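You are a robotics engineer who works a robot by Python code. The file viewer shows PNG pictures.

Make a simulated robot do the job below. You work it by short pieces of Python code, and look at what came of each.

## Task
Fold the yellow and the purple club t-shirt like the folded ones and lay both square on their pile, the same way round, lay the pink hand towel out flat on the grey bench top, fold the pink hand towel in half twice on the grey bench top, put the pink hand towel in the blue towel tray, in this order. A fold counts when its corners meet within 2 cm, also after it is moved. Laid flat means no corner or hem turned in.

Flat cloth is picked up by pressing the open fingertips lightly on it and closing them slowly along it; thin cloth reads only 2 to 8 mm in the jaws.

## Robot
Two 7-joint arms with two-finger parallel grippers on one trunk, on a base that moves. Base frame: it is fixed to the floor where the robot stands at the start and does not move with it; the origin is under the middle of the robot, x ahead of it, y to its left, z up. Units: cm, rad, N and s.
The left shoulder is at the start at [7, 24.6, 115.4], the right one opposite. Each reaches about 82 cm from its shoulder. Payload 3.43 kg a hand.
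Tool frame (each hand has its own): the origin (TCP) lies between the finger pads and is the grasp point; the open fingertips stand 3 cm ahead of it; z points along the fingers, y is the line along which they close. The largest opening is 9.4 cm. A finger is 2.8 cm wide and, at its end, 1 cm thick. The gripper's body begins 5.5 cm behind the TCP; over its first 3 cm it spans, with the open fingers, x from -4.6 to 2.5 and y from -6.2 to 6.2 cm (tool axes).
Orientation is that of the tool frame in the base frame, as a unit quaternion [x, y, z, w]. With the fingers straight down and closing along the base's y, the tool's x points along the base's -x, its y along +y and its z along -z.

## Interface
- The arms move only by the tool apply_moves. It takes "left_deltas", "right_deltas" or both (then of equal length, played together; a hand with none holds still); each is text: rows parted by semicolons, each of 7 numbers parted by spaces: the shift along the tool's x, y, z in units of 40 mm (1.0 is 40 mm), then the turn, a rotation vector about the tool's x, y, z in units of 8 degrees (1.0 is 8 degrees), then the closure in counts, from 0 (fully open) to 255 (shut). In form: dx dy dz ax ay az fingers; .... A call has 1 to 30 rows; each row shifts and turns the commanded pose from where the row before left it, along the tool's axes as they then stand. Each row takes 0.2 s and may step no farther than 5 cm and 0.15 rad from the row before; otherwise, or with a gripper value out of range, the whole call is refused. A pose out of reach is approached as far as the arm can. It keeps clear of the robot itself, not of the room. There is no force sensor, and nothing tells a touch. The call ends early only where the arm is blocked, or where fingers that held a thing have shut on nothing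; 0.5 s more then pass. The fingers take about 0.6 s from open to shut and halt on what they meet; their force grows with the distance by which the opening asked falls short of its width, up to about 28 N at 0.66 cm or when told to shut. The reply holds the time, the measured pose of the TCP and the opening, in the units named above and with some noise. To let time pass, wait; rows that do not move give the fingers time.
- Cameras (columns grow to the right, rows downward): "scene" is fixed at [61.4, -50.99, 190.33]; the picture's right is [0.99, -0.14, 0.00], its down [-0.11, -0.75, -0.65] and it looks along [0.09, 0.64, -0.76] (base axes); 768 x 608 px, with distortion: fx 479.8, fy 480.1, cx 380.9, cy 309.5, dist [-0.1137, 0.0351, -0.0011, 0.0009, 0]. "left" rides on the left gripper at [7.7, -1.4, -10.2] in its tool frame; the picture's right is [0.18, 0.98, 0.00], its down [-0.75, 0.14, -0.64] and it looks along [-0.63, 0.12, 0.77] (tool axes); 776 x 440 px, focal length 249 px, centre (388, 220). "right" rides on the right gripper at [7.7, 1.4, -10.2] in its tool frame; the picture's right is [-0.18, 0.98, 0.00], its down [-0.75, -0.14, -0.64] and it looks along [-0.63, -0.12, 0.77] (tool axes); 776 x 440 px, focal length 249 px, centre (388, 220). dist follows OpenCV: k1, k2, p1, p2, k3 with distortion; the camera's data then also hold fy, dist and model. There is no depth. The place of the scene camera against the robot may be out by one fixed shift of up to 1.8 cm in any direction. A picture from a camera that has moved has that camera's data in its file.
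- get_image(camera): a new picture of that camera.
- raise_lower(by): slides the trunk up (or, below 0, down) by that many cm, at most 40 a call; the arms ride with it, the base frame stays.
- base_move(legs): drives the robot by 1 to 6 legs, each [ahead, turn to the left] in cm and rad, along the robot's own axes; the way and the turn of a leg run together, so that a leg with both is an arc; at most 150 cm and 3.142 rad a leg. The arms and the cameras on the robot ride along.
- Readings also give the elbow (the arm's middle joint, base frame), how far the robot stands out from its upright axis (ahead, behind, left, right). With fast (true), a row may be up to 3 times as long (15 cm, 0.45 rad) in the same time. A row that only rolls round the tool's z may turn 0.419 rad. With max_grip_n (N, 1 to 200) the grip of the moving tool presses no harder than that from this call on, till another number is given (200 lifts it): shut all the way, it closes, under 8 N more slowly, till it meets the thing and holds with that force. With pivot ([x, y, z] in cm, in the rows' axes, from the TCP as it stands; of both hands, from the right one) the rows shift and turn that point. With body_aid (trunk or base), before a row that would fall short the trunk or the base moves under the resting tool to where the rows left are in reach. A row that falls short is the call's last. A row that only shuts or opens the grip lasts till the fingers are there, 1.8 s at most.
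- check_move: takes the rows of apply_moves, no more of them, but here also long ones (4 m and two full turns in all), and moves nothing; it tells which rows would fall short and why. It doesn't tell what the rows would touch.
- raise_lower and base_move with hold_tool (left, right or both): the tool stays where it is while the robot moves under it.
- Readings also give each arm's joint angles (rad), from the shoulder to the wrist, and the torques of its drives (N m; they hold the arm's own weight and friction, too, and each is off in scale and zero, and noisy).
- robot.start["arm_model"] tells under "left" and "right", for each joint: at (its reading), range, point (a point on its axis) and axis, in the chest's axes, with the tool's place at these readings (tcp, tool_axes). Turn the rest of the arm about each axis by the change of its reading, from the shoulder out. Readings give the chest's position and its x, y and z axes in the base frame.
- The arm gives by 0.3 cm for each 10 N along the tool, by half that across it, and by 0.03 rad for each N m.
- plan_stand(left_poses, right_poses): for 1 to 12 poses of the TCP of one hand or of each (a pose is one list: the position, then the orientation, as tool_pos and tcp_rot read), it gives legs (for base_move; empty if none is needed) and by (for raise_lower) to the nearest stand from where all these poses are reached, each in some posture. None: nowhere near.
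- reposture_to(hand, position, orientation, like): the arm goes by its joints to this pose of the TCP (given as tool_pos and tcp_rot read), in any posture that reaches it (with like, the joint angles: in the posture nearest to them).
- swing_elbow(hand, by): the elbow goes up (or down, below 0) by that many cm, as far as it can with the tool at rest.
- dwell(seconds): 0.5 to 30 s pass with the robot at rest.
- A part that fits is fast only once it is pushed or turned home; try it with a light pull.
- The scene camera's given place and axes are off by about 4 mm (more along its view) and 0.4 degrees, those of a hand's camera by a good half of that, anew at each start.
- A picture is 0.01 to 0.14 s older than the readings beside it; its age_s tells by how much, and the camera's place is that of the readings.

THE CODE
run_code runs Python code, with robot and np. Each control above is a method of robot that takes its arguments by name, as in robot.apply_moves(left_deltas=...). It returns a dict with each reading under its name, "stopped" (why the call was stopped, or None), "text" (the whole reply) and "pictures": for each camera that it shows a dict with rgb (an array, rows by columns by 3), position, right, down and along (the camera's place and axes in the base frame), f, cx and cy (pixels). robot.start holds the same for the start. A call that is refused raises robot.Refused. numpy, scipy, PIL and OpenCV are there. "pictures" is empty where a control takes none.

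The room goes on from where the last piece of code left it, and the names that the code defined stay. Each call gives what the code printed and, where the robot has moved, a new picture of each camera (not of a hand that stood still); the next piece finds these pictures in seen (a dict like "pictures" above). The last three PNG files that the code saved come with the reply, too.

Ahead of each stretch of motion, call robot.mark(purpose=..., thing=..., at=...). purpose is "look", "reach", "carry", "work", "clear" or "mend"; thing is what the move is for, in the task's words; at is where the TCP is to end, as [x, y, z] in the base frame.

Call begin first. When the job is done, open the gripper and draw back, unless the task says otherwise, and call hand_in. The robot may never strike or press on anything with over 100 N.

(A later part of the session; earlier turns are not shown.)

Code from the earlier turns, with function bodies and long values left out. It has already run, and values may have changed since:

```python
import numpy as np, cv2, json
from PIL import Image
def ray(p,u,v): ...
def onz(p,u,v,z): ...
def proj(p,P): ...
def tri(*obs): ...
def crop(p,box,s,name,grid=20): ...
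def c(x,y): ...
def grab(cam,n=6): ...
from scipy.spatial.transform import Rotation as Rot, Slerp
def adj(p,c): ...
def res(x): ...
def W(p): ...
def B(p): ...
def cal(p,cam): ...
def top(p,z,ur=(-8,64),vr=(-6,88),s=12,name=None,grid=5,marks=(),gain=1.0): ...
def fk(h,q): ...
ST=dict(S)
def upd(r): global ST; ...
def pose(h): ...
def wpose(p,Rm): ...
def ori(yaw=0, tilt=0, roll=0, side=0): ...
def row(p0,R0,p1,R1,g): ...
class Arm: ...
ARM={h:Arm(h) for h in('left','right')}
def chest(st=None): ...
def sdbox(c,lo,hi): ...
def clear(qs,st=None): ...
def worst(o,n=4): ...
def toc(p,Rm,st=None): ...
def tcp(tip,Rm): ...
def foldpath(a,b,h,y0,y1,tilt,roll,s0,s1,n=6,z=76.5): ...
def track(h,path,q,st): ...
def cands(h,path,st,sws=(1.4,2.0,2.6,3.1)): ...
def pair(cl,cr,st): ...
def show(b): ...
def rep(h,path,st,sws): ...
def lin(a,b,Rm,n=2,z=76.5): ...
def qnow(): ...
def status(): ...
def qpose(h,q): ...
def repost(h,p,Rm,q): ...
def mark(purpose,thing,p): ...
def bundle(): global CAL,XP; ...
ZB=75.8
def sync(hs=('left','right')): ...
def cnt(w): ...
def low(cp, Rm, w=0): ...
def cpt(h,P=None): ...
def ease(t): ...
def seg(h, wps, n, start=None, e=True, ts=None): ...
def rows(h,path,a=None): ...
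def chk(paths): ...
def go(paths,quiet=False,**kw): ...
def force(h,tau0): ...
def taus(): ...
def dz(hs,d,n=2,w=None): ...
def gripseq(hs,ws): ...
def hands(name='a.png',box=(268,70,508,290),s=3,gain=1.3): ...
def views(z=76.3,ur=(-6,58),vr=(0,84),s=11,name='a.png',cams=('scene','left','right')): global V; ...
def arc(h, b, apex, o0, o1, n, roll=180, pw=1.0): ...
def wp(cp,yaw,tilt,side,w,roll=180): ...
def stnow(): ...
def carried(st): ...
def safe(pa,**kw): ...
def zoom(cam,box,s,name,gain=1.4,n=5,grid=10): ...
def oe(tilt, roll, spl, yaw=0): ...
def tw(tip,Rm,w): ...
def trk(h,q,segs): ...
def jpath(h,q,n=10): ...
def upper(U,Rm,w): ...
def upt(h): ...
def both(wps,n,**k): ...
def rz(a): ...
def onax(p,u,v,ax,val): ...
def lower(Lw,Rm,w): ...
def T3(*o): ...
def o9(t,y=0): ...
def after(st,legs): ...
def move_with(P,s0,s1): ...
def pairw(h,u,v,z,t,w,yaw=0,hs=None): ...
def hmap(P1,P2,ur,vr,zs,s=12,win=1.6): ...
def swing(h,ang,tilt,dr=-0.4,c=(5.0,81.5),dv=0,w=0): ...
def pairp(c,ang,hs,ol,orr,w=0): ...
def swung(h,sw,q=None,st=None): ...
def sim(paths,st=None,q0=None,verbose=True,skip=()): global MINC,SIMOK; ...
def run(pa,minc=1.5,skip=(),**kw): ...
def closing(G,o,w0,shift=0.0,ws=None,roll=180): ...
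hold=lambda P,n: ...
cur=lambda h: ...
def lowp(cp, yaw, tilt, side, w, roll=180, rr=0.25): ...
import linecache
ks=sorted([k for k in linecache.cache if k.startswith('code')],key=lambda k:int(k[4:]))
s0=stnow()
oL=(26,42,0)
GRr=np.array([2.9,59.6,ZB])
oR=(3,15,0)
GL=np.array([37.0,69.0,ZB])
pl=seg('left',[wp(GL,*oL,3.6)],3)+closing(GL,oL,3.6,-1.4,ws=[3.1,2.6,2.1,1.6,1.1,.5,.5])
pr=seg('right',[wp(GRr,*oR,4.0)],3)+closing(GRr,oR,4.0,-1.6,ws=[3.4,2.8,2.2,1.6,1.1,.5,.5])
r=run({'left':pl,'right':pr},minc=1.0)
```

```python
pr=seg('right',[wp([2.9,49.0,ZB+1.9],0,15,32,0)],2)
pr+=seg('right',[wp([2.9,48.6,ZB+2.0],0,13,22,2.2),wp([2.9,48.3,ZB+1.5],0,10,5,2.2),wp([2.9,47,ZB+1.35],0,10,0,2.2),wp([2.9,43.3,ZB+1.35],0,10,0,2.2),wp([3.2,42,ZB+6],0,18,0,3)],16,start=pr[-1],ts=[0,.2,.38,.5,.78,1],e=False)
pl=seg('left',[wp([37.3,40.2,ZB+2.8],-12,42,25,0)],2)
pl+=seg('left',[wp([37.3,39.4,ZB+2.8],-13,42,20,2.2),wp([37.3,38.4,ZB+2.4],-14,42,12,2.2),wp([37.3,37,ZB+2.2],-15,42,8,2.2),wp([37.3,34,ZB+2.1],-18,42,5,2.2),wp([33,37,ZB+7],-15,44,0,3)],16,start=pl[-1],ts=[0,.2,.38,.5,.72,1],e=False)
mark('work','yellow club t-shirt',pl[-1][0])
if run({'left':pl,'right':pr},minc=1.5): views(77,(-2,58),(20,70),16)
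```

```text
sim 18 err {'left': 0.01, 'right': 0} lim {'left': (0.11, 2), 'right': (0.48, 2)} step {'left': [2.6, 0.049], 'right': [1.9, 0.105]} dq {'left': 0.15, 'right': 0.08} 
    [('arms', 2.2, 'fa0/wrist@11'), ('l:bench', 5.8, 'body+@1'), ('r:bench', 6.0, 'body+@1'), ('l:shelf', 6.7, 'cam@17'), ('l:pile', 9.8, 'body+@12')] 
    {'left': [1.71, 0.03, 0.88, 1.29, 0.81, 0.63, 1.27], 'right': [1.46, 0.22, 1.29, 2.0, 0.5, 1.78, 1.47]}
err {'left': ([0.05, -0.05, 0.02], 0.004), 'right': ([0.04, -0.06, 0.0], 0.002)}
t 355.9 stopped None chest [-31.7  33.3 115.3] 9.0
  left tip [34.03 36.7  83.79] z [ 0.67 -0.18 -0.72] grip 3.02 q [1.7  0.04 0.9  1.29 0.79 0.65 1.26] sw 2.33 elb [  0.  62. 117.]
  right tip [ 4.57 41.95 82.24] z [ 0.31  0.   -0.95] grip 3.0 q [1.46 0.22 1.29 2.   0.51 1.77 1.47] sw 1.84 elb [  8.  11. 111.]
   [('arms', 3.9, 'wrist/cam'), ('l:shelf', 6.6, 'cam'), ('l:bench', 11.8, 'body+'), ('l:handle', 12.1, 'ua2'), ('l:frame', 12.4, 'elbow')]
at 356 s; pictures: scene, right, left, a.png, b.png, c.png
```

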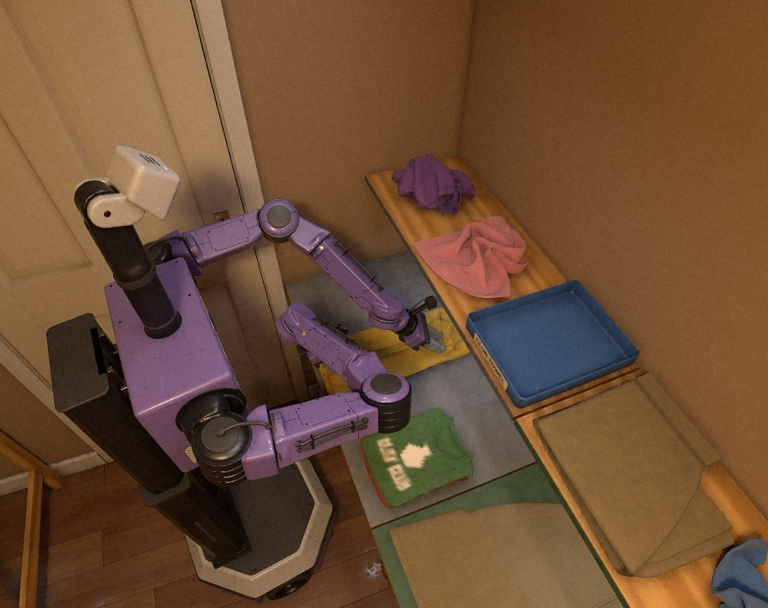

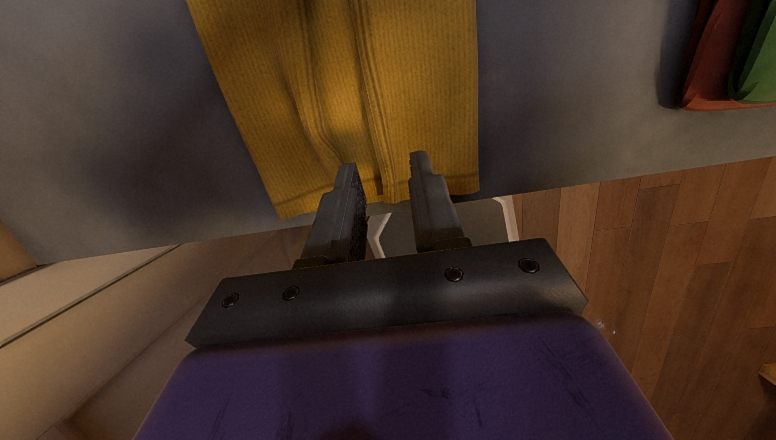

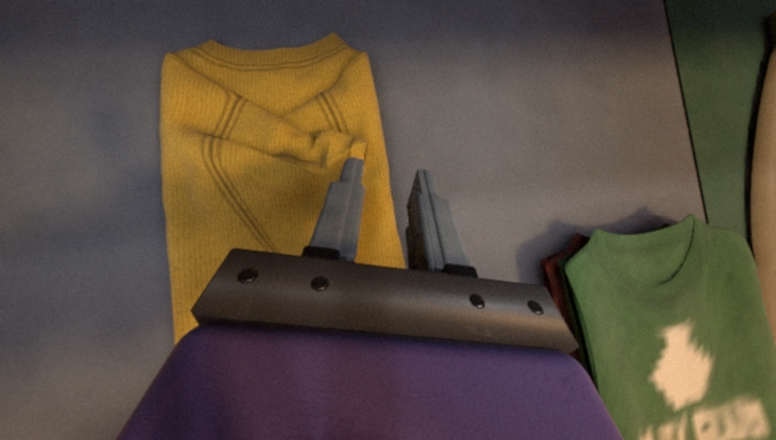

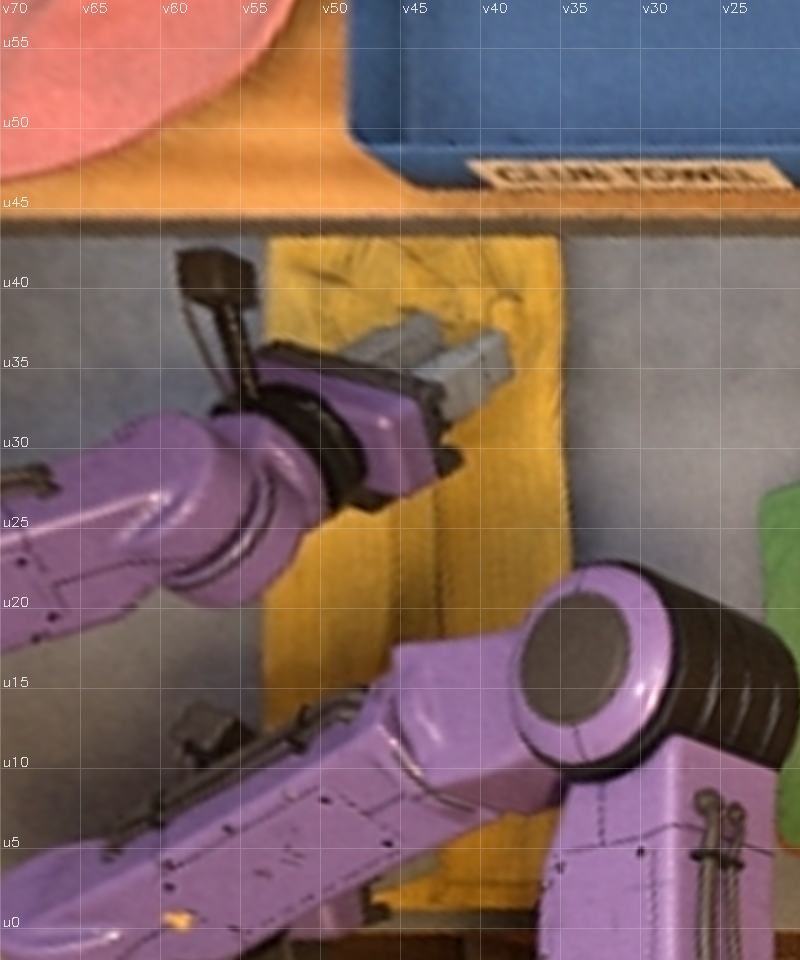

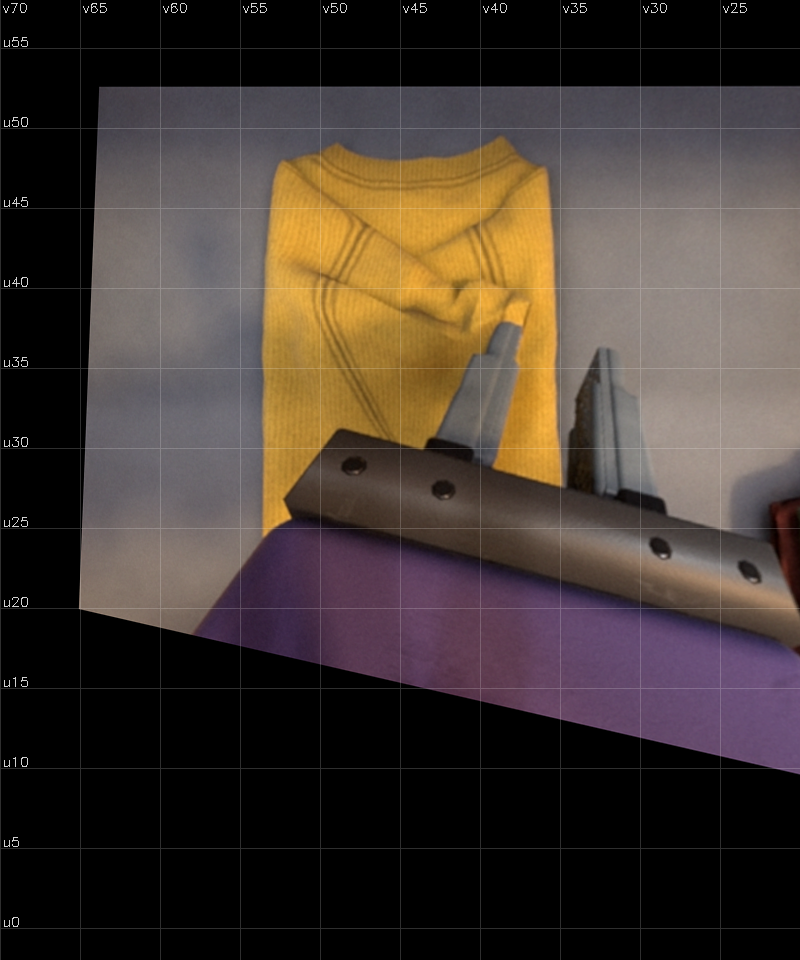

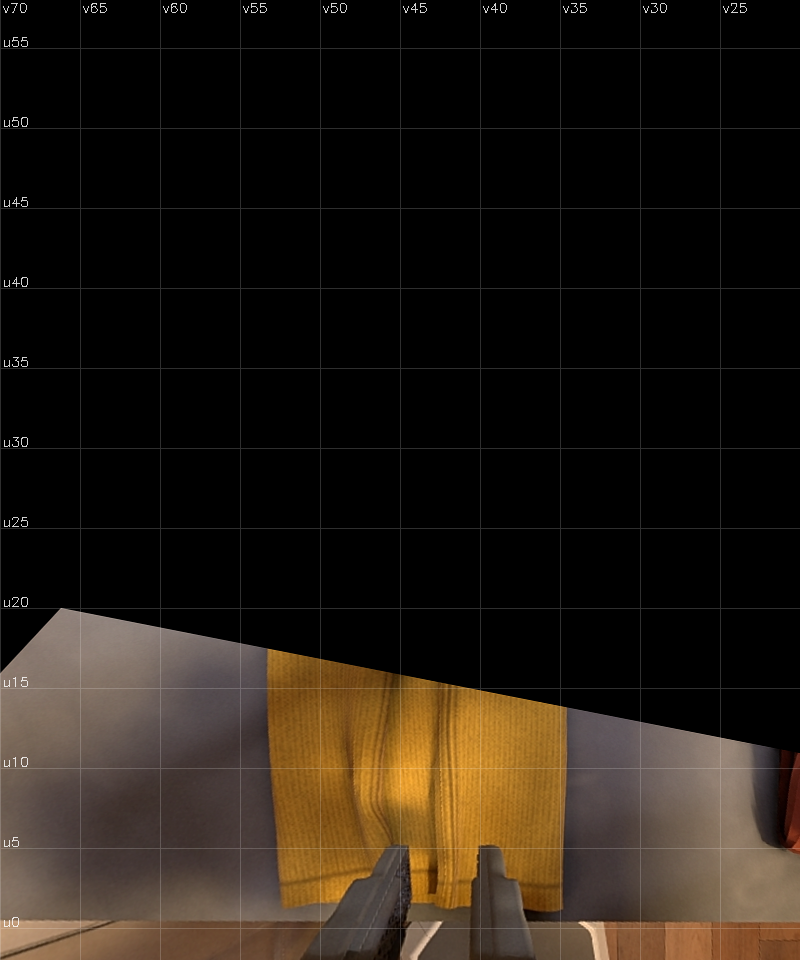

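```python
def latR(h,phi,s=65,eps=0):
    g=1 if h=='left' else -1; c,n=np.cos(np.radians(s)),np.sin(np.radians(s))
    z=np.array([c,-g*n,0]); x=np.array([-n,-g*c,0]); R0=np.c_[x,np.cross(z,x),z]
    return Rot.from_euler('y',phi,degrees=True).as_matrix()@Rot.from_euler('x',-g*eps,degrees=True).as_matrix()@R0
def lat(h,u,v,z,phi,w,hs=4.5,s=65,eps=0):
    g=1 if h=='left' else -1; return tw([u,v+g*hs,z],latR(h,phi,s,eps),w)
print(latR('left',0,65,10)[:,2].round(2),{k:ST[k] for k in ST if 'stand' in k or 'out' in k})
def trk2(h,q,segs,skip=()):
    Q=[];E=0;Wd={}
    for st,path in segs:
        for p,Rm,w in path:
            q,e=ARM[h].ik(*toc(p,Rm,st),q,None,25); Q.append(q); E=max(E,e)
            for k,v in clear({h:q},st).items():
                if not any(s in k for s in skip) and (k not in Wd or v[0]<Wd[k][0]): Wd[k]=(v[0],v[1]+'@%d'%len(Q))
    Q=np.array(Q); m=np.minimum(Q-ARM[h].lo,ARM[h].hi-Q).min(0)
    return 'err %.1f lim j%d %.2f |j6|min %.2f dq %.2f'%(E,m.argmin()+1,m.min(),np.abs(Q[:,5]).min(),np.abs(np.diff(Q,axis=0)).max()),worst(Wd,3),Q[-1].round(1).tolist()
sP=(-42,33,2,108); sL=(-29,33.5,3,101)
for h in ARM:
    P0_=lat(h,-1.9,33,77,0,7)
    up=seg(h,[lat(h,-1,33,86,30,0),lat(h,6,30,102,80,0),lat(h,0,11.4,107,90,0)],20,start=P0_)
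    dn=seg(h,[lat(h,9,11.4,99,100,0),lat(h,19,11.4,90,125,0),lat(h,24,11.4,84,140,0)],20,start=move_with(up[-1],sP,sL))
    for sw in (0,.5,1.0,1.6,2.3):
        for q in ARM[h].sols(*toc(P0_[0],P0_[1],sP),sw):
            print(h,sw,q.round(1).tolist(),*trk2(h,q,[(sP,up),(sL,dn)],skip=('bench',)))
```

```text
[ 0.42 -0.89  0.16] {'stands out': [67.0, 27.0, 32.0, 35.0], "left joints allow a turn about the tool's z of": [1.92, -2.967], "right joints allow a turn about the tool's z of": [3.142, -4.887]}
left 1.0 [-0.1, 0.8, 2.5, 2.0, 2.5, 0.5, 2.5] err 33.8 lim j2 0.00 |j6|min 0.19 dq 1.49 [('l:wall', -9.7, 'elbow@8'), ('l:handle', -9.4, 'fa0@9'), ('l:shelf', -6.5, 'wrist@29')] [2.0, -0.4, -0.1, 1.1, 2.9, 2.9, 3.0]
left 1.0 [-0.1, 0.8, 2.5, 2.0, -0.4, -0.5, -0.4] err 0.0 lim j3 0.14 |j6|min 0.15 dq 0.39 [('l:wall', -8.4, 'elbow@7'), ('l:handle', -7.0, 'elbow@7'), ('l:frame', 0.4, 'elbow@14')] [1.5, -0.1, 1.2, 0.8, 0.5, -1.3, 2.7]
left 1.6 [0.8, 1.0, 1.5, 2.0, 0.9, -0.6, -1.4] err 0.0 lim j2 0.20 |j6|min 0.17 dq 0.33 [('l:wall', -8.2, 'elbow@6'), ('l:handle', -8.0, 'elbow@6'), ('l:frame', 1.6, 'fa0@8')] [1.7, -0.2, 0.6, 0.8, 1.2, -1.4, 2.5]
left 1.6 [0.8, 1.0, 1.5, 2.0, -2.5, 0.6, 1.4] err 8.3 lim j2 0.00 |j6|min 0.18 dq 2.04 [('l:wall', -8.1, 'elbow@6'), ('l:handle', -8.0, 'elbow@6'), ('l:frame', 1.6, 'fa0@8')] [1.3, -0.0, 1.7, 0.8, -0.1, -1.4, 2.9]
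left 2.3 [1.6, 0.7, 0.5, 2.0, 1.8, -1.2, -1.6] err 0.0 lim j2 0.16 |j6|min 0.61 dq 0.39 [('l:handle', -6.9, 'elbow@1'), ('l:wall', -1.8, 'elbow@6'), ('l:frame', -1.7, 'elbow@3')] [1.8, -0.2, 0.5, 0.8, 1.3, -1.5, 2.5]
left 2.3 [1.6, 0.7, 0.5, 2.0, -2.0, 1.2, 0.9] err 8.3 lim j2 0.00 |j6|min 0.56 dq 2.04 [('l:handle', -6.8, 'elbow@1'), ('l:frame', -1.5, 'elbow@3'), ('l:wall', -0.3, 'elbow@4')] [1.3, -0.0, 1.7, 0.8, -0.1, -1.4, 2.9]
right 1.0 [-0.2, 0.9, 2.6, 2.0, -0.3, -0.5, -0.5] err 0.0 lim j3 0.02 |j6|min 0.14 dq 0.48 [('r:pile', 3.2, 'body+@40'), ('r:shelf', 5.0, 'cam@32'), ('r:tray', 7.1, 'cam@31')] [1.7, 0.9, 1.0, 1.0, 0.7, -2.2, 2.8]
right 1.0 [-0.2, 0.9, 2.6, 2.0, 2.6, 0.5, 2.4] err 17.9 lim j5 0.00 |j6|min 0.15 dq 0.88 [('r:shelf', 3.0, 'wrist@12'), ('r:pile', 3.4, 'body+@40'), ('r:tray', 4.6, 'wrist@13')] [1.9, 0.1, -0.7, 1.3, 2.9, 2.9, 3.0]
right 1.6 [0.7, 1.1, 1.5, 2.0, 1.0, -0.6, -1.5] err 0.0 lim j1 0.00 |j6|min 0.15 dq 0.46 [('r:pile', 3.2, 'body+@40'), ('r:shelf', 5.0, 'cam@32'), ('r:tray', 7.1, 'cam@31')] [2.0, 0.5, 0.0, 1.0, 1.6, -2.4, 2.5]
right 1.6 [0.7, 1.1, 1.5, 2.0, -2.5, 0.6, 1.4] err 12.6 lim j1 0.00 |j6|min 0.15 dq 0.51 [('r:pile', 0.0, 'body+@40'), ('r:shelf', 7.1, 'cam@31'), ('r:tray', 8.8, 'cam@31')] [1.8, -0.1, -0.8, 1.4, -2.9, 2.9, 3.0]
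right 2.3 [1.6, 0.8, 0.5, 2.0, 1.8, -1.2, -1.6] err 0.0 lim j1 0.00 |j6|min 0.62 dq 0.41 [('r:pile', 3.2, 'body+@40'), ('r:shelf', 5.0, 'cam@32'), ('r:tray', 7.1, 'cam@31')] [2.0, 0.5, 0.0, 1.0, 1.6, -2.4, 2.5]
right 2.3 [1.6, 0.8, 0.5, 2.0, -2.0, 1.2, 0.9] err 12.6 lim j1 0.00 |j6|min 0.82 dq 0.49 [('r:pile', 0.0, 'body+@40'), ('r:shelf', 7.1, 'cam@31'), ('r:tray', 8.8, 'cam@31')] [1.8, -0.1, -0.8, 1.4, -2.9, 2.9, 3.0]
at 356 s; pictures: none, as the robot has not moved
```

```python
def latR(h,phi,s=65,eps=0):
    g=1 if h=='left' else -1; c,n=np.cos(np.radians(s)),np.sin(np.radians(s))
    z=np.array([c,-g*n,0]); x=np.array([-n,-g*c,0]); R0=np.c_[x,np.cross(z,x),z]
    return Rot.from_euler('y',phi,degrees=True).as_matrix()@Rot.from_euler('x',g*eps,degrees=True).as_matrix()@R0
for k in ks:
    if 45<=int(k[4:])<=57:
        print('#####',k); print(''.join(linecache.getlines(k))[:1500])
```

```text
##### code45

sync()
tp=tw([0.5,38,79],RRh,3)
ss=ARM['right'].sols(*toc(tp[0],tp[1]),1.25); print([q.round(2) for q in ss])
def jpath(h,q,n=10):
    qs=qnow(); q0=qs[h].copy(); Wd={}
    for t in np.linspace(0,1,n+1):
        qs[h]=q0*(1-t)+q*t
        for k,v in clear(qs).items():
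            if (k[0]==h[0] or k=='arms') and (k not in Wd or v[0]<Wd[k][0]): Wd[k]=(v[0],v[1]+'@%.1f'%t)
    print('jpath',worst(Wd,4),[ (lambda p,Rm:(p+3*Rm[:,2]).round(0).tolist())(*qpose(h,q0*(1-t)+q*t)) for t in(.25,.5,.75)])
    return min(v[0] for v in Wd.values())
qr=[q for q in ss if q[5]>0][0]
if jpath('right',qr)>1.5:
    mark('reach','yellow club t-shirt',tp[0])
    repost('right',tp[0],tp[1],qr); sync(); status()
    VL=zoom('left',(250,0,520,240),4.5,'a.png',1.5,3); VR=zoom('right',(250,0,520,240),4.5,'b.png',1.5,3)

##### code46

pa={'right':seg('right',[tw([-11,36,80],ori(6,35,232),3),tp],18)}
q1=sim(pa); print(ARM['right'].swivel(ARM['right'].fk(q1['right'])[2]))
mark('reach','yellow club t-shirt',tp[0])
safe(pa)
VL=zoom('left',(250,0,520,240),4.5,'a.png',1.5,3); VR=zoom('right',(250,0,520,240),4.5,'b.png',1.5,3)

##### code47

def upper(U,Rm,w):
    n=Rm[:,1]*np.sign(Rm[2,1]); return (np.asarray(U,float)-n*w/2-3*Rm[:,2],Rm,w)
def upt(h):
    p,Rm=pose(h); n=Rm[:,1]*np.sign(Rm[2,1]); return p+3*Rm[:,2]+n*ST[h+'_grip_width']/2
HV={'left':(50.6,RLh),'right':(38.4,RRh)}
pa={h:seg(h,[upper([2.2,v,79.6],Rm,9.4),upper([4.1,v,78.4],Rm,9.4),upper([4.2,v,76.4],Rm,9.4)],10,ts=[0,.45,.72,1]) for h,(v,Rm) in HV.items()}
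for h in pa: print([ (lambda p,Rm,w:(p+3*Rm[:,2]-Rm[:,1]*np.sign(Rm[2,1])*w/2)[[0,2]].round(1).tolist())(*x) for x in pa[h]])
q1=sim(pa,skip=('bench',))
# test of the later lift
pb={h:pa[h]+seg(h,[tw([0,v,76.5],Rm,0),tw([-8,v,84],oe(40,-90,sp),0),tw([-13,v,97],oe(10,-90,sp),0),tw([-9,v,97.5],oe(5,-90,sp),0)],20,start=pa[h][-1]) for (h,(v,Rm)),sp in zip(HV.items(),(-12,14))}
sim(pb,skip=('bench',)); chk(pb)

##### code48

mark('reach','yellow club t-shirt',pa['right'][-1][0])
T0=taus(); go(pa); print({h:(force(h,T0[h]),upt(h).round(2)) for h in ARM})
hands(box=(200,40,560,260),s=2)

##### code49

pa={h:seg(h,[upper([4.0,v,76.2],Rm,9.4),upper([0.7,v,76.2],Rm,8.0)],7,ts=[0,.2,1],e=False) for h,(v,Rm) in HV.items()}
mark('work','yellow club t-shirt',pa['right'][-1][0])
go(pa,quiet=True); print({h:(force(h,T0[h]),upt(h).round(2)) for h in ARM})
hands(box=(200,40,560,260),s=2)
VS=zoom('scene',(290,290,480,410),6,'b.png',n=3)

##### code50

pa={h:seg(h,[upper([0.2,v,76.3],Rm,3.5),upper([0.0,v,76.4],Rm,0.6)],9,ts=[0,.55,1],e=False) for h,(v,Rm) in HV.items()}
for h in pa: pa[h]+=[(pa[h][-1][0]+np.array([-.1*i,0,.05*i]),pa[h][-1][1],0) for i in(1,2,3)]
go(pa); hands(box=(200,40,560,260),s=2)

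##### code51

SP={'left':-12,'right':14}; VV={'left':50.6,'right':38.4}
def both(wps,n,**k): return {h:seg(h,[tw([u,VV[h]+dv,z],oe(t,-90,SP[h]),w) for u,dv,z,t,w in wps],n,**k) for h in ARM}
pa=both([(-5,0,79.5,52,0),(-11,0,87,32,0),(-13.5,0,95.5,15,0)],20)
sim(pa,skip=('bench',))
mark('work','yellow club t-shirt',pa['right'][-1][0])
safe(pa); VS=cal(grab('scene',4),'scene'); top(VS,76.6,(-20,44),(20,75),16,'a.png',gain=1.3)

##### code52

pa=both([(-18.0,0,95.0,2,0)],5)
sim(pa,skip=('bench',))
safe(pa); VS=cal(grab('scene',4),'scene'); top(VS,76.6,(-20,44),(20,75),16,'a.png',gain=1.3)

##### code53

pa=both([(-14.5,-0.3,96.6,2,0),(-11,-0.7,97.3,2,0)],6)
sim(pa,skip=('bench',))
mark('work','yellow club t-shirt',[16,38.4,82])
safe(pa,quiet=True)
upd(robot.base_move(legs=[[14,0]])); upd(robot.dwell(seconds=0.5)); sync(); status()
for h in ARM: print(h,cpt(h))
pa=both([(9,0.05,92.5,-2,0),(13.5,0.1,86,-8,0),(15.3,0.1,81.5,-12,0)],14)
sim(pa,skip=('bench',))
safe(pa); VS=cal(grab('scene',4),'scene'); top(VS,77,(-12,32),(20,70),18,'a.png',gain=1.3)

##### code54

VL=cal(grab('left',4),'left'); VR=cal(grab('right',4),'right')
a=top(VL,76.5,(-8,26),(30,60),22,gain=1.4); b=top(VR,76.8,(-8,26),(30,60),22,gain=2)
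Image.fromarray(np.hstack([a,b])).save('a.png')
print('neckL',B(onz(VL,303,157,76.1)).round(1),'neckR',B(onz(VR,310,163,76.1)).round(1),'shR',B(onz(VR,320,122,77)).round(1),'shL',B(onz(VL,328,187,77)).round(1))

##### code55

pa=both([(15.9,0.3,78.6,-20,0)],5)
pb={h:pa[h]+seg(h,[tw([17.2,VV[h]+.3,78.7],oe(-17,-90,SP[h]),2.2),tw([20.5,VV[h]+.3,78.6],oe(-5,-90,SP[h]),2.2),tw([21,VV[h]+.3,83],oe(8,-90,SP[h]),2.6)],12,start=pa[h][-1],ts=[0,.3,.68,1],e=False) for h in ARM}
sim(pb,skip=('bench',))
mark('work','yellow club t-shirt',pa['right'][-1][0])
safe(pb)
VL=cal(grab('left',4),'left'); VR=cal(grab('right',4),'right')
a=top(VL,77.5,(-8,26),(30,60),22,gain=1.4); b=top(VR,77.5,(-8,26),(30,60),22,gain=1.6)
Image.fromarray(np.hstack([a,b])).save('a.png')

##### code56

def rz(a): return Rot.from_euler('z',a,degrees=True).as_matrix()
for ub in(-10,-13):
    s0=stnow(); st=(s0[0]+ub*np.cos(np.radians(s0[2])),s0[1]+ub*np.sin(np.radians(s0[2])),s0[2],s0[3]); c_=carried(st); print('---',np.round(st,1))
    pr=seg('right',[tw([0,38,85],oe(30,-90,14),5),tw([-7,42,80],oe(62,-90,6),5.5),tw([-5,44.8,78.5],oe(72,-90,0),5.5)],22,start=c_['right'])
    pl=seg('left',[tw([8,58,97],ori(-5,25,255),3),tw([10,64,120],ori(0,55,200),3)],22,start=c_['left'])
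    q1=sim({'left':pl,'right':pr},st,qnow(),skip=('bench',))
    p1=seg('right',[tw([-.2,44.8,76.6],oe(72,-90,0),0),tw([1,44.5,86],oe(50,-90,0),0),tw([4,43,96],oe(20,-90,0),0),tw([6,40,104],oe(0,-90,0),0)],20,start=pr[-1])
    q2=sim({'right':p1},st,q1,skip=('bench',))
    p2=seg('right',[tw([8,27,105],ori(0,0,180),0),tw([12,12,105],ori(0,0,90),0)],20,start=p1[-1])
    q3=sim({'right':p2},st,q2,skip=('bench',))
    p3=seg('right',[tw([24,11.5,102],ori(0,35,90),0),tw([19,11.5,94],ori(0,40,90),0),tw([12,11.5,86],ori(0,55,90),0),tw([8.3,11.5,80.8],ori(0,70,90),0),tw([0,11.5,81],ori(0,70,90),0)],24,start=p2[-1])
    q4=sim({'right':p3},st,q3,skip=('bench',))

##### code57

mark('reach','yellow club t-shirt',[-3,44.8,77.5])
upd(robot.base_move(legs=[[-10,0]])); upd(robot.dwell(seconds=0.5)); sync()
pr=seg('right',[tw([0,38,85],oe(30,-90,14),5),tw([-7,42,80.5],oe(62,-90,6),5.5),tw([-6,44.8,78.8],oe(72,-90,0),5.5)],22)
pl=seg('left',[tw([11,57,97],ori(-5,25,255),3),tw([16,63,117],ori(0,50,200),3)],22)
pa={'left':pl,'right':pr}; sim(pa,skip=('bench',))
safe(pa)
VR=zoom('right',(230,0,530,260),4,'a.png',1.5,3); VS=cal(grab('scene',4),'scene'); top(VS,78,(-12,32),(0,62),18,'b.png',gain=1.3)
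at 356 s; pictures: none, as the robot has not moved
```

```python
for sP,sL in [((-50,30,2,104),(-29,30.7,2,104)),((-50,28,-3,104),(-29,27,-3,104)),((-50,28,-3,111),(-29,27,-3,111))]:
  for s_ in (50,62):
    print('=====',sP,s_)
    for h,sws_ in (('left',(2.5,2.9)),('right',(1.3,2.0))):
        P0_=lat(h,-1.9,32.5,77,0,7,s=s_)
        up=seg(h,[lat(h,-2,32,86,35,0,s=s_),lat(h,-4,26,102,80,0,s=s_),lat(h,-12,11.4,104,90,0,s=s_)],20,start=P0_)
        dn=seg(h,[lat(h,13,11.4,97,100,0,s=s_),lat(h,20,11.4,89,120,0,s=s_),lat(h,24,11.4,84,135,0,s=s_)],20,start=move_with(up[-1],sP,sL))
        for sw in sws_:
            for q in ARM[h].sols(*toc(P0_[0],P0_[1],sP),sw):
                r=trk2(h,q,[(sP,up),(sL,dn)],skip=('bench',))
                if float(r[0].split()[1])<5: print(h,sw,q.round(1).tolist(),*r)
```

```text
===== (-50, 30, 2, 104) 50
left 2.5 [1.8, 0.5, 0.4, 2.0, 2.3, -1.4, -1.5] err 0.0 lim j1 0.00 |j6|min 0.33 dq 0.55 [('l:handle', 0.2, 'elbow@1'), ('l:shelf', 0.5, 'wrist@32'), ('l:pile', 4.3, 'body-@40')] [1.6, -0.3, 0.4, 0.5, 1.2, -1.8, 2.7]
left 2.9 [1.9, 0.2, 0.1, 2.0, 2.7, -1.8, -1.2] err 0.0 lim j1 0.00 |j6|min 0.88 dq 0.36 [('l:shelf', 0.5, 'wrist@32'), ('l:pile', 4.3, 'body-@40'), ('l:tray', 4.9, 'cam@31')] [1.6, -0.3, 0.4, 0.5, 1.2, -1.8, 2.7]
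right 1.3 [0.4, 1.0, 1.9, 2.0, 1.6, -0.4, -2.2] err 0.0 lim j1 0.00 |j6|min 0.01 dq 0.59 [('r:shelf', 0.5, 'wrist@32'), ('r:pile', 4.2, 'body+@40'), ('r:tray', 4.9, 'cam@31')] [1.8, 0.6, 0.6, 0.9, 2.5, 2.2, -2.1]
right 1.3 [0.4, 1.0, 1.9, 2.0, -1.7, 0.4, 0.8] err 0.0 lim j4 0.19 |j6|min 0.23 dq 0.68 [('r:shelf', 0.5, 'wrist@32'), ('r:pile', 4.2, 'body+@40'), ('r:tray', 4.9, 'cam@31')] [1.8, 0.7, 0.8, 0.9, 2.3, 2.2, -2.0]
right 2.0 [1.5, 0.8, 0.8, 2.0, 2.1, -1.0, -1.9] err 0.0 lim j1 0.00 |j6|min 0.01 dq 0.32 [('r:shelf', 0.5, 'wrist@32'), ('r:pile', 4.2, 'body+@40'), ('r:tray', 4.9, 'cam@31')] [1.8, 0.6, 0.6, 0.9, 2.5, 2.2, -2.1]
right 2.0 [1.5, 0.8, 0.8, 2.0, -1.6, 1.0, 0.7] err 0.0 lim j1 0.00 |j6|min 0.01 dq 0.28 [('r:shelf', 0.5, 'wrist@32'), ('r:pile', 4.2, 'body+@40'), ('r:tray', 4.9, 'cam@31')] [1.8, 0.7, 0.6, 0.9, 0.8, -2.2, 2.6]
===== (-50, 30, 2, 104) 62
left 2.5 [1.8, 0.5, 0.4, 1.9, 2.0, -1.3, -1.3] err 0.0 lim j1 0.09 |j6|min 0.81 dq 0.32 [('l:handle', -0.8, 'elbow@1'), ('l:pile', 3.8, 'body-@40'), ('l:shelf', 4.2, 'wrist@32')] [1.8, -0.2, 0.4, 0.9, 1.3, -1.5, 2.3]
left 2.9 [1.9, 0.2, 0.1, 1.9, 2.4, -1.7, -1.1] err 0.0 lim j1 0.00 |j6|min 1.00 dq 0.27 [('l:pile', 3.8, 'body-@40'), ('l:shelf', 4.2, 'wrist@32'), ('l:tray', 6.2, 'cam@31')] [1.8, -0.3, 0.3, 0.9, 1.5, -1.5, 2.3]
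right 1.3 [0.5, 1.0, 2.0, 1.9, 0.5, -0.3, -1.1] err 0.0 lim j1 0.00 |j6|min 0.05 dq 0.45 [('r:pile', 3.6, 'body+@40'), ('r:shelf', 4.2, 'wrist@32'), ('r:tray', 6.4, 'cam@31')] [1.8, 0.7, 0.6, 1.0, 0.9, -2.0, 2.5]
right 1.3 [0.5, 1.0, 2.0, 1.9, -2.8, 0.3, 1.9] err 3.8 lim j2 0.00 |j6|min 0.05 dq 0.58 [('r:pile', 1.8, 'body+@40'), ('r:shelf', 5.0, 'wrist@31'), ('r:tray', 6.8, 'cam@31')] [1.8, -0.1, -0.8, 1.3, -2.9, 2.9, 3.0]
right 2.0 [1.5, 0.9, 0.8, 1.9, -1.9, 0.9, 1.1] err 3.8 lim j2 0.00 |j6|min 0.29 dq 0.58 [('r:pile', 1.8, 'body+@40'), ('r:shelf', 5.0, 'wrist@31'), ('r:tray', 6.8, 'cam@31')] [1.8, -0.1, -0.8, 1.3, -2.9, 2.9, 3.0]
right 2.0 [1.5, 0.9, 0.8, 1.9, 1.7, -0.9, -1.6] err 0.0 lim j1 0.00 |j6|min 0.25 dq 0.60 [('r:pile', 3.6, 'body+@40'), ('r:shelf', 4.2, 'wrist@32'), ('r:tray', 6.4, 'cam@31')] [1.9, 0.4, -0.1, 1.0, 1.7, -2.3, 2.3]
===== (-50, 28, -3, 104) 50
left 2.5 [1.8, 0.7, 0.2, 2.1, 2.3, -1.5, -1.5] err 0.0 lim j1 0.00 |j6|min 0.51 dq 0.53 [('l:shelf', 0.5, 'wrist@32'), ('l:handle', 1.3, 'elbow@1'), ('l:pile', 4.3, 'body-@40')] [1.8, -0.0, 0.5, 0.9, 1.1, -1.6, 2.5]
left 2.9 [1.9, 0.3, 0.0, 2.1, 2.7, -1.9, -1.2] err 4.5 lim j1 0.00 |j6|min 0.77 dq 0.76 [('l:shelf', 0.5, 'wrist@32'), ('l:pile', 4.3, 'body-@40'), ('l:tray', 4.9, 'cam@31')] [1.8, -0.0, 0.5, 0.9, 1.1, -1.6, 2.5]
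right 1.3 [0.6, 0.8, 1.8, 2.0, 1.7, -0.4, -2.3] err 0.0 lim j5 0.00 |j6|min 0.01 dq 0.43 [('r:shelf', 0.5, 'wrist@32'), ('r:pile', 4.2, 'body+@40'), ('r:tray', 4.9, 'cam@31')] [1.8, 0.4, 0.6, 0.8, 2.5, 2.1, -2.0]
right 1.3 [0.6, 0.8, 1.8, 2.0, -1.6, 0.4, 0.7] err 0.0 lim j1 0.00 |j6|min 0.02 dq 0.42 [('r:shelf', 0.5, 'wrist@32'), ('r:pile', 4.2, 'body+@40'), ('r:tray', 4.9, 'cam@31')] [1.7, 0.5, 0.7, 0.8, 0.8, -2.1, 2.6]
right 2.0 [1.4, 0.7, 0.9, 2.0, 2.2, -1.0, -1.9] err 0.0 lim j5 0.00 |j6|min 0.01 dq 0.22 [('r:shelf', 0.5, 'wrist@32'), ('r:pile', 4.2, 'body+@40'), ('r:tray', 4.9, 'cam@31')] [1.8, 0.4, 0.6, 0.8, 2.5, 2.1, -2.0]
right 2.0 [1.4, 0.7, 0.9, 2.0, -1.5, 1.0, 0.7] err 0.0 lim j1 0.00 |j6|min 0.01 dq 0.22 [('r:shelf', 0.5, 'wrist@32'), ('r:pile', 4.2, 'body+@40'), ('r:tray', 4.9, 'cam@31')] [1.7, 0.5, 0.7, 0.8, 0.8, -2.1, 2.6]
===== (-50, 28, -3, 104) 62
left 2.5 [1.9, 0.7, 0.2, 1.9, 1.9, -1.4, -1.3] err 0.0 lim j1 0.00 |j6|min 0.86 dq 0.30 [('l:handle', 0.5, 'elbow@1'), ('l:pile', 3.8, 'body-@40'), ('l:shelf', 4.2, 'wrist@32')] [1.9, -0.0, 0.4, 1.1, 1.4, -1.5, 2.2]
left 2.9 [1.9, 0.3, 0.0, 1.9, 2.3, -1.7, -1.1] err 0.0 lim j1 0.00 |j6|min 0.86 dq 0.27 [('l:pile', 3.8, 'body-@40'), ('l:shelf', 4.2, 'wrist@32'), ('l:tray', 6.2, 'cam@31')] [1.9, -0.0, 0.4, 1.1, 1.4, -1.5, 2.2]
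right 1.3 [0.6, 0.8, 1.9, 1.9, 0.5, -0.3, -1.1] err 0.0 lim j1 0.01 |j6|min 0.01 dq 0.41 [('r:pile', 3.6, 'body+@40'), ('r:shelf', 4.2, 'wrist@32'), ('r:tray', 6.4, 'cam@31')] [1.8, 0.6, 0.7, 1.0, 0.9, -2.0, 2.5]
right 1.3 [0.6, 0.8, 1.9, 1.9, -2.8, 0.3, 1.9] err 4.1 lim j2 0.00 |j6|min 0.01 dq 0.68 [('r:pile', 2.9, 'body+@40'), ('r:shelf', 4.2, 'wrist@32'), ('r:tray', 6.4, 'cam@31')] [1.8, -0.3, -0.8, 1.3, -2.9, 2.9, 3.0]
right 2.0 [1.4, 0.7, 0.9, 1.9, 1.7, -0.8, -1.6] err 0.0 lim j1 0.00 |j6|min 0.22 dq 0.48 [('r:pile', 3.6, 'body+@40'), ('r:shelf', 4.2, 'wrist@32'), ('r:tray', 6.4, 'cam@31')] [1.8, 0.6, 0.7, 1.0, 0.9, -2.0, 2.5]
right 2.0 [1.4, 0.7, 0.9, 1.9, -1.9, 0.8, 1.1] err 4.1 lim j2 0.00 |j6|min 0.27 dq 0.69 [('r:pile', 2.9, 'body+@40'), ('r:shelf', 4.2, 'wrist@32'), ('r:tray', 6.4, 'cam@31')] [1.8, -0.3, -0.8, 1.3, -2.9, 2.9, 3.0]
===== (-50, 28, -3, 111) 50
left 2.5 [1.6, 0.6, 0.4, 1.8, 2.2, -1.5, -1.5] err 0.0 lim j1 0.06 |j6|min 0.49 dq 0.46 [('l:shelf', 0.5, 'wrist@32'), ('l:handle', 2.5, 'elbow@1'), ('l:pile', 4.3, 'body-@40')] [1.7, -0.1, 0.3, 0.8, 1.2, -1.6, 2.4]
left 2.9 [1.6, 0.3, 0.1, 1.8, 2.7, -1.9, -1.2] err 0.0 lim j1 0.00 |j6|min 0.87 dq 0.32 [('l:shelf', 0.5, 'wrist@32'), ('l:pile', 4.3, 'body-@40'), ('l:tray', 4.9, 'cam@31')] [1.7, -0.2, 0.3, 0.8, 1.3, -1.7, 2.4]
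right 1.3 [0.5, 0.7, 1.7, 1.7, -2.1, 0.5, 1.0] err 0.0 lim j1 0.00 |j6|min 0.08 dq 0.50 [('r:shelf', 0.5, 'wrist@32'), ('r:pile', 4.2, 'body+@40'), ('r:tray', 4.9, 'cam@31')] [1.6, 0.2, 0.1, 0.7, 1.4, -2.2, 2.4]
right 1.3 [0.5, 0.7, 1.7, 1.7, 1.3, -0.5, -1.9] err 0.0 lim j5 0.00 |j6|min 0.06 dq 0.44 [('r:shelf', 0.5, 'wrist@32'), ('r:pile', 4.2, 'body+@40'), ('r:tray', 4.9, 'cam@31')] [1.6, 0.4, 0.6, 0.7, 2.5, 2.2, -2.1]
right 2.0 [1.2, 0.6, 0.9, 1.7, -1.7, 1.1, 0.8] err 0.0 lim j1 0.01 |j6|min 0.06 dq 0.25 [('r:shelf', 0.5, 'wrist@32'), ('r:pile', 4.2, 'body+@40'), ('r:tray', 4.9, 'cam@31')] [1.5, 0.4, 0.7, 0.7, 0.8, -2.2, 2.6]
right 2.0 [1.2, 0.6, 0.9, 1.7, 2.0, -1.1, -1.8] err 0.0 lim j5 0.00 |j6|min 0.06 dq 0.23 [('r:shelf', 0.5, 'wrist@32'), ('r:pile', 4.2, 'body+@40'), ('r:tray', 4.9, 'cam@31')] [1.6, 0.4, 0.6, 0.7, 2.5, 2.2, -2.1]
===== (-50, 28, -3, 111) 62
left 2.5 [1.6, 0.6, 0.4, 1.7, 1.9, -1.4, -1.3] err 0.0 lim j1 0.19 |j6|min 0.74 dq 0.28 [('l:handle', 1.7, 'elbow@1'), ('l:shelf', 3.7, 'fa2@36'), ('l:pile', 3.8, 'body-@40')] [1.7, -0.1, 0.4, 1.0, 1.4, -1.5, 2.1]
left 2.9 [1.7, 0.3, 0.1, 1.7, 2.3, -1.8, -1.1] err 0.0 lim j1 0.07 |j6|min 1.01 dq 0.25 [('l:shelf', 3.8, 'fa2@36'), ('l:pile', 3.8, 'body-@40'), ('l:tray', 6.2, 'cam@31')] [1.7, -0.1, 0.2, 1.0, 1.5, -1.5, 2.1]
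right 1.3 [0.6, 0.7, 1.8, 1.6, 0.5, -0.5, -1.1] err 0.0 lim j1 0.00 |j6|min 0.09 dq 0.31 [('r:pile', 3.6, 'body+@40'), ('r:shelf', 4.2, 'wrist@32'), ('r:tray', 6.4, 'cam@31')] [1.6, 0.3, 0.3, 0.8, 1.3, -2.1, 2.3]
right 1.3 [0.6, 0.7, 1.8, 1.6, -2.9, 0.5, 1.8] err 3.6 lim j2 0.00 |j6|min 0.09 dq 0.56 [('r:pile', 4.1, 'body+@40'), ('r:shelf', 4.2, 'wrist@32'), ('r:tray', 6.4, 'cam@31')] [1.6, -0.2, -0.8, 1.1, -2.8, 2.9, 3.0]
right 2.0 [1.2, 0.6, 0.9, 1.6, 1.6, -0.9, -1.5] err 0.0 lim j1 0.00 |j6|min 0.31 dq 0.41 [('r:pile', 3.6, 'body+@40'), ('r:shelf', 4.2, 'wrist@32'), ('r:tray', 6.4, 'cam@31')] [1.6, 0.3, 0.3, 0.8, 1.3, -2.1, 2.3]
right 2.0 [1.2, 0.6, 0.9, 1.6, -2.0, 0.9, 1.2] err 3.6 lim j2 0.00 |j6|min 0.36 dq 0.56 [('r:pile', 4.1, 'body+@40'), ('r:shelf', 4.2, 'wrist@32'), ('r:tray', 6.4, 'cam@31')] [1.6, -0.2, -0.8, 1.1, -2.8, 2.9, 3.0]
at 356 s; pictures: none, as the robot has not moved
```

```python
s0=stnow(); legs=[[-24.5,-0.07]]; s1=after(s0,legs); cs=carried(s1); print(np.round(s1,1),{h:cpt(h,cs[h][:2]).round(1).tolist() for h in ARM})
SP={'left':-12,'right':14}; VV={'left':49.9,'right':37.7}
RLh=oe(60,-90,-12); RRh=oe(60,-90,14)
def plan(cs):
    return {'left':seg('left',[tw([7,44,85],ori(-8,52,225),4),upper([0.5,49.9,82],RLh,7)],20,start=cs['left']),
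            'right':seg('right',[tw([-11,35,81],ori(6,37,228),4),upper([0.5,37.7,82],RRh,7)],20,start=cs['right'])}
pa=plan(cs); q1=sim(pa,s1,qnow())
pb={h:seg(h,[upper([3.5,VV[h],76.2],Rm,9.4),tw([0,VV[h],76.5],Rm,0),tw([-8,VV[h],84],oe(40,-90,SP[h]),0),tw([-18,VV[h],95],oe(2,-90,SP[h]),0),tw([-11,VV[h],97.3],oe(2,-90,SP[h]),0)],30,start=pa[h][-1]) for h,Rm in (('left',RLh),('right',RRh))}
q2=sim(pb,s1,q1,skip=('bench',))
s2=after(s1,[[14,0]])
pc={h:seg(h,[tw([9,VV[h],92.5],oe(-2,-90,SP[h]),0),tw([15.9,VV[h],78.6],oe(-20,-90,SP[h]),0)],14,start=move_with(pb[h][-1],s1,s2)) for h in ARM}
q3=sim(pc,s2,q2)
```

```text
[-56.   30.3   5.  115.3] {'left': [8.8, 29.5, 82.8], 'right': [-20.6, 36.6, 81.8]}
sim 20 err {'left': 0, 'right': 0.01} lim {'left': (0.45, 2), 'right': (0.05, 7)} step {'left': [1.7, 0.1], 'right': [1.1, 0.108]} dq {'left': 0.11, 'right': 0.09} 
    [('arms', 2.7, 'cam/box@19'), ('l:handle', 8.5, 'fa0@19'), ('l:bench', 9.3, 'body+@15'), ('l:wall', 9.5, 'elbow@15'), ('r:bench', 10.3, 'body+@19')] 
    {'left': [1.87, 0.33, 0.3, 1.94, -0.6, 1.12, 0.94], 'right': [0.97, 0.38, 1.44, 1.71, -0.56, 1.4, 2.95]}
sim 30 err {'left': 0.01, 'right': 0} lim {'left': (0.11, 1), 'right': (0.0, 7)} step {'left': [2.4, 0.072], 'right': [2.4, 0.072]} dq {'left': 0.14, 'right': 0.09} 
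    [('arms', 2.7, 'cam/box@4'), ('l:handle', 6.9, 'elbow@4'), ('l:wall', 9.3, 'elbow@11'), ('r:pile', 12.1, 'cam@4'), ('l:frame', 13.5, 'elbow@0')] 
    {'left': [2.74, -0.03, 0.11, 1.97, 0.51, -0.87, 1.62], 'right': [1.2, 0.32, 2.04, 1.79, 0.54, 2.14, 2.24]}
sim 14 err {'left': 0.05, 'right': 2.63} lim {'left': (0.12, 4), 'right': (0.3, 2)} step {'left': [2.2, 0.042], 'right': [2.2, 0.042]} dq {'left': 0.31, 'right': 0.21} 
    [('arms', 2.7, 'cam/box@1'), ('l:shelf', 3.9, 'wrist@10'), ('r:shelf', 4.0, 'wrist@10'), ('l:bench', 8.3, 'body-@13'), ('r:bench', 8.5, 'body-@13')] 
    {'left': [1.39, -0.11, 0.12, 0.16, 0.69, -1.91, 2.23], 'right': [1.2, -0.1, 1.94, 0.43, 0.83, 1.89, 1.57]}
at 356 s; pictures: none, as the robot has not moved
```

```python
mark('reach','yellow club t-shirt',[-1,37.7,81])
upd(robot.base_move(legs=legs)); upd(robot.dwell(seconds=0.5)); sync(); status()
pa=plan({h:cur(h) for h in ARM})
if run(pa,minc=2):
    V={k:cal(grab(k,4),k) for k in ('left','right','scene')}
    ims=[top(V[k],76.6,(-6,18),(30,58),22,grid=2,gain=1.4) for k in V]
    Image.fromarray(np.hstack(ims)).save('a.png')
```

```text
t 358.4 stopped None chest [-56.1  30.3 115.3] 5.0
  left tip [ 9.66 29.06 83.68] z [ 0.66 -0.22 -0.72] grip 3.02 q [1.7  0.03 0.9  1.29 0.79 0.65 1.25] sw 2.33 elb [-22.  57. 117.]
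  right tip [-19.35  36.43  82.17] z [ 0.3  -0.02 -0.95] grip 3.0 q [1.46 0.22 1.29 2.   0.51 1.77 1.47] sw 1.84 elb [-18.   5. 111.]
   [('arms', 3.8, 'wrist/cam'), ('l:pile', 10.5, 'body+'), ('l:bench', 11.7, 'body+'), ('r:chest', 13.0, 'wrist'), ('l:handle', 15.2, 'elbow')]
sim 20 err {'left': 0, 'right': 0.01} lim {'left': (0.45, 2), 'right': (0.05, 7)} step {'left': [1.8, 0.1], 'right': [1.1, 0.108]} dq {'left': 0.11, 'right': 0.09} 
    [('arms', 2.7, 'cam/box@19'), ('l:handle', 8.4, 'fa0@19'), ('l:bench', 9.3, 'body+@15'), ('l:wall', 9.5, 'elbow@15'), ('r:bench', 10.3, 'body+@19')] 
    {'left': [1.87, 0.33, 0.31, 1.93, -0.6, 1.11, 0.94], 'right': [0.97, 0.38, 1.44, 1.71, -0.56, 1.39, 2.95]}
err {'left': ([-0.03, -0.02, -0.01], 0.001), 'right': ([-0.07, -0.03, 0.02], 0.005)}
t 362.9 stopped None chest [-56.2  30.3 115.3] 5.0
  left tip [-1.28 49.88 78.96] z [ 0.85 -0.21 -0.49] grip 6.83 q [ 1.87  0.33  0.31  1.93 -0.6   1.11  0.94] sw 2.66 elb [-25.  66. 121.]
  right tip [-1.32 37.67 79.  ] z [ 0.84  0.24 -0.48] grip 6.89 q [ 0.89  0.38  1.53  1.71 -0.6   1.38  2.88] sw 1.38 elb [-25.   0.  98.]
   [('arms', 2.8, 'cam/box'), ('l:handle', 8.3, 'fa0'), ('l:wall', 9.8, 'elbow'), ('l:bench', 9.9, 'body+'), ('r:bench', 10.4, 'body+')]
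at 363 s; pictures: scene, right, left, a.png
```

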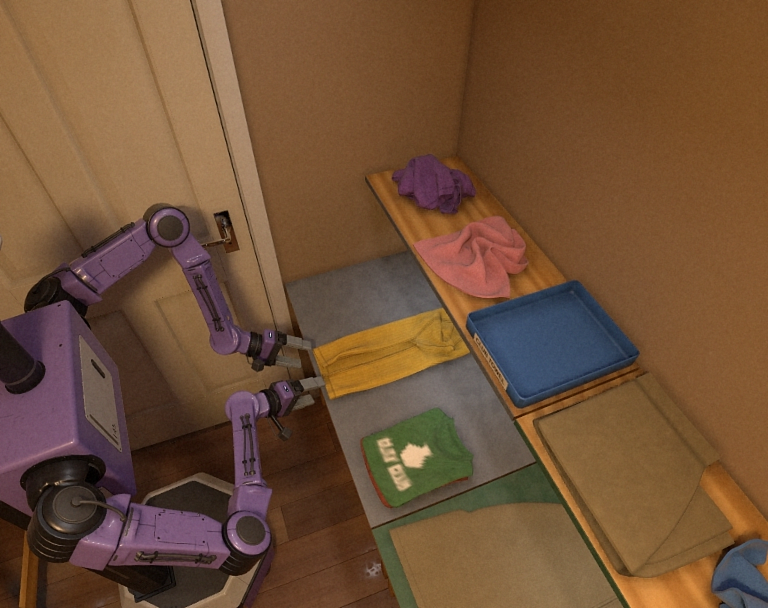

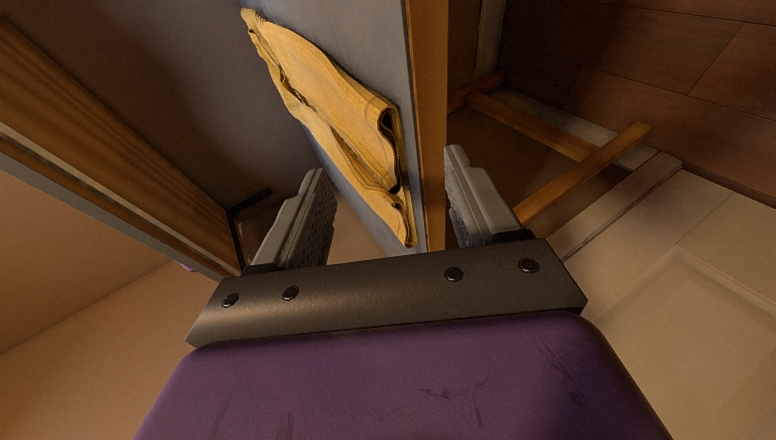

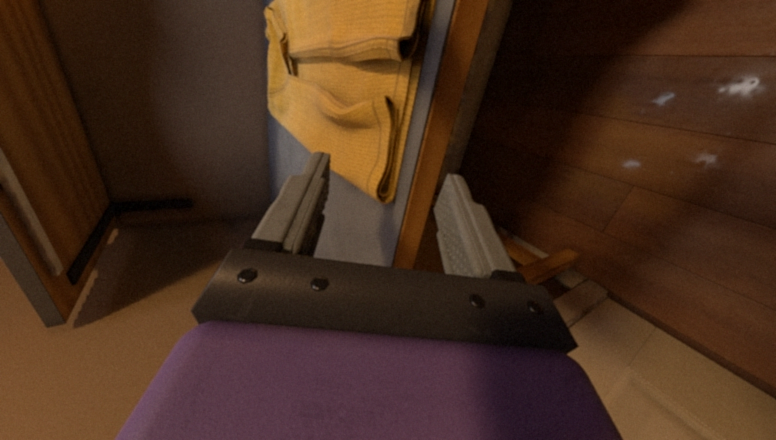

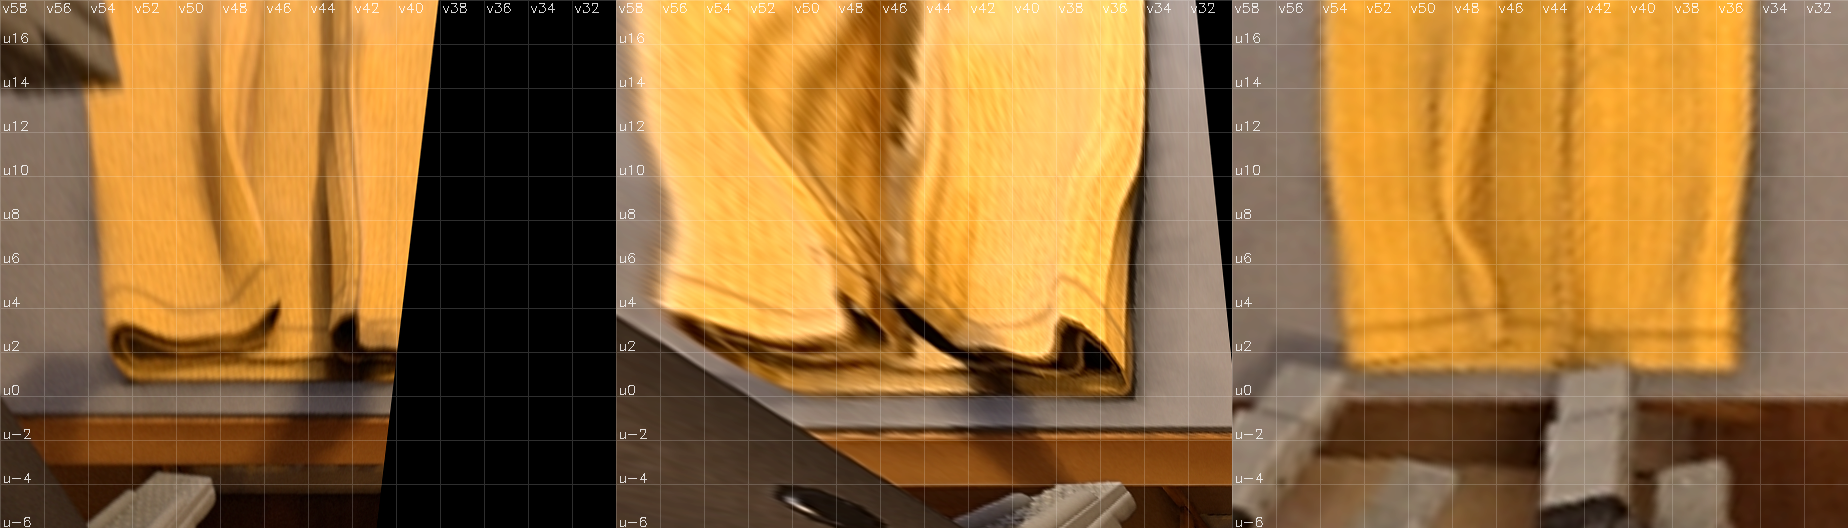

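```python
VV={'left':49.8,'right':37.65}; HV={'left':(49.8,RLh),'right':(37.65,RRh)}
pa={h:seg(h,[upper([2.0,v,79.6],Rm,9.4),upper([3.6,v,78.4],Rm,9.4),upper([3.8,v,76.3],Rm,9.4)],9,ts=[0,.42,.7,1]) for h,(v,Rm) in HV.items()}
pb={h:seg(h,[upper([3.6,v,76.2],Rm,9.4),upper([0.7,v,76.2],Rm,8.0)],7,start=pa[h][-1],ts=[0,.15,1],e=False) for h,(v,Rm) in HV.items()}
pc={h:seg(h,[upper([0.2,v,76.3],Rm,3.5),upper([0.0,v,76.4],Rm,0.6)],9,start=pb[h][-1],ts=[0,.55,1],e=False) for h,(v,Rm) in HV.items()}
for h in pc: pc[h]+=[(pc[h][-1][0]+np.array([-.1*i,0,.05*i]),pc[h][-1][1],0) for i in(1,2,3)]
mark('reach','yellow club t-shirt',pc['right'][-1][0])
if run({h:pa[h]+pb[h]+pc[h] for h in ARM},minc=2,skip=('bench',)):
    hands('a.png',box=(200,40,560,260),s=2.5); VS=cal(grab('scene',4),'scene'); a=top(VS,76.8,(-12,44),(20,75),16,'b.png',gain=1.3)
```

```text
sim 28 err {'left': 0.01, 'right': 0.01} lim {'left': (0.6, 4), 'right': (0.0, 7)} step {'left': [1.1, 0], 'right': [1.1, 0]} dq {'left': 0.05, 'right': 0.05} 
    [('arms', 2.7, 'cam/box@8'), ('l:handle', 6.7, 'elbow@11'), ('l:wall', 9.9, 'elbow@0'), ('r:pile', 11.8, 'cam@8'), ('l:frame', 13.5, 'elbow@1')] 
    {'left': [1.77, 0.31, 0.32, 1.83, -0.62, 1.1, 0.96], 'right': [0.79, 0.36, 1.6, 1.61, -0.63, 1.28, 2.89]}
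err {'left': ([-0.05, 0.01, 0.16], 0.006), 'right': ([0.01, 0.01, 0.13], 0.011)}
t 369.1 stopped None chest [-56.2  30.2 115.3] 5.0
  left tip [-0.49 49.83 76.46] z [ 0.85 -0.2  -0.49] grip 0.46 q [ 1.78  0.31  0.32  1.84 -0.61  1.11  0.95] sw 2.66 elb [-24.  66. 118.]
  right tip [-0.43 37.67 76.45] z [ 0.85  0.24 -0.48] grip 0.45 q [ 0.61  0.34  1.8   1.61 -0.71  1.22  2.75] sw 1.08 elb [-30.   1.  93.]
   [('arms', 2.6, 'cam/box'), ('l:handle', 8.3, 'fa0'), ('l:bench', 8.3, 'body+'), ('r:bench', 8.6, 'body+'), ('l:wall', 10.4, 'elbow')]
at 369 s; pictures: scene, right, left, a.png, b.png
```

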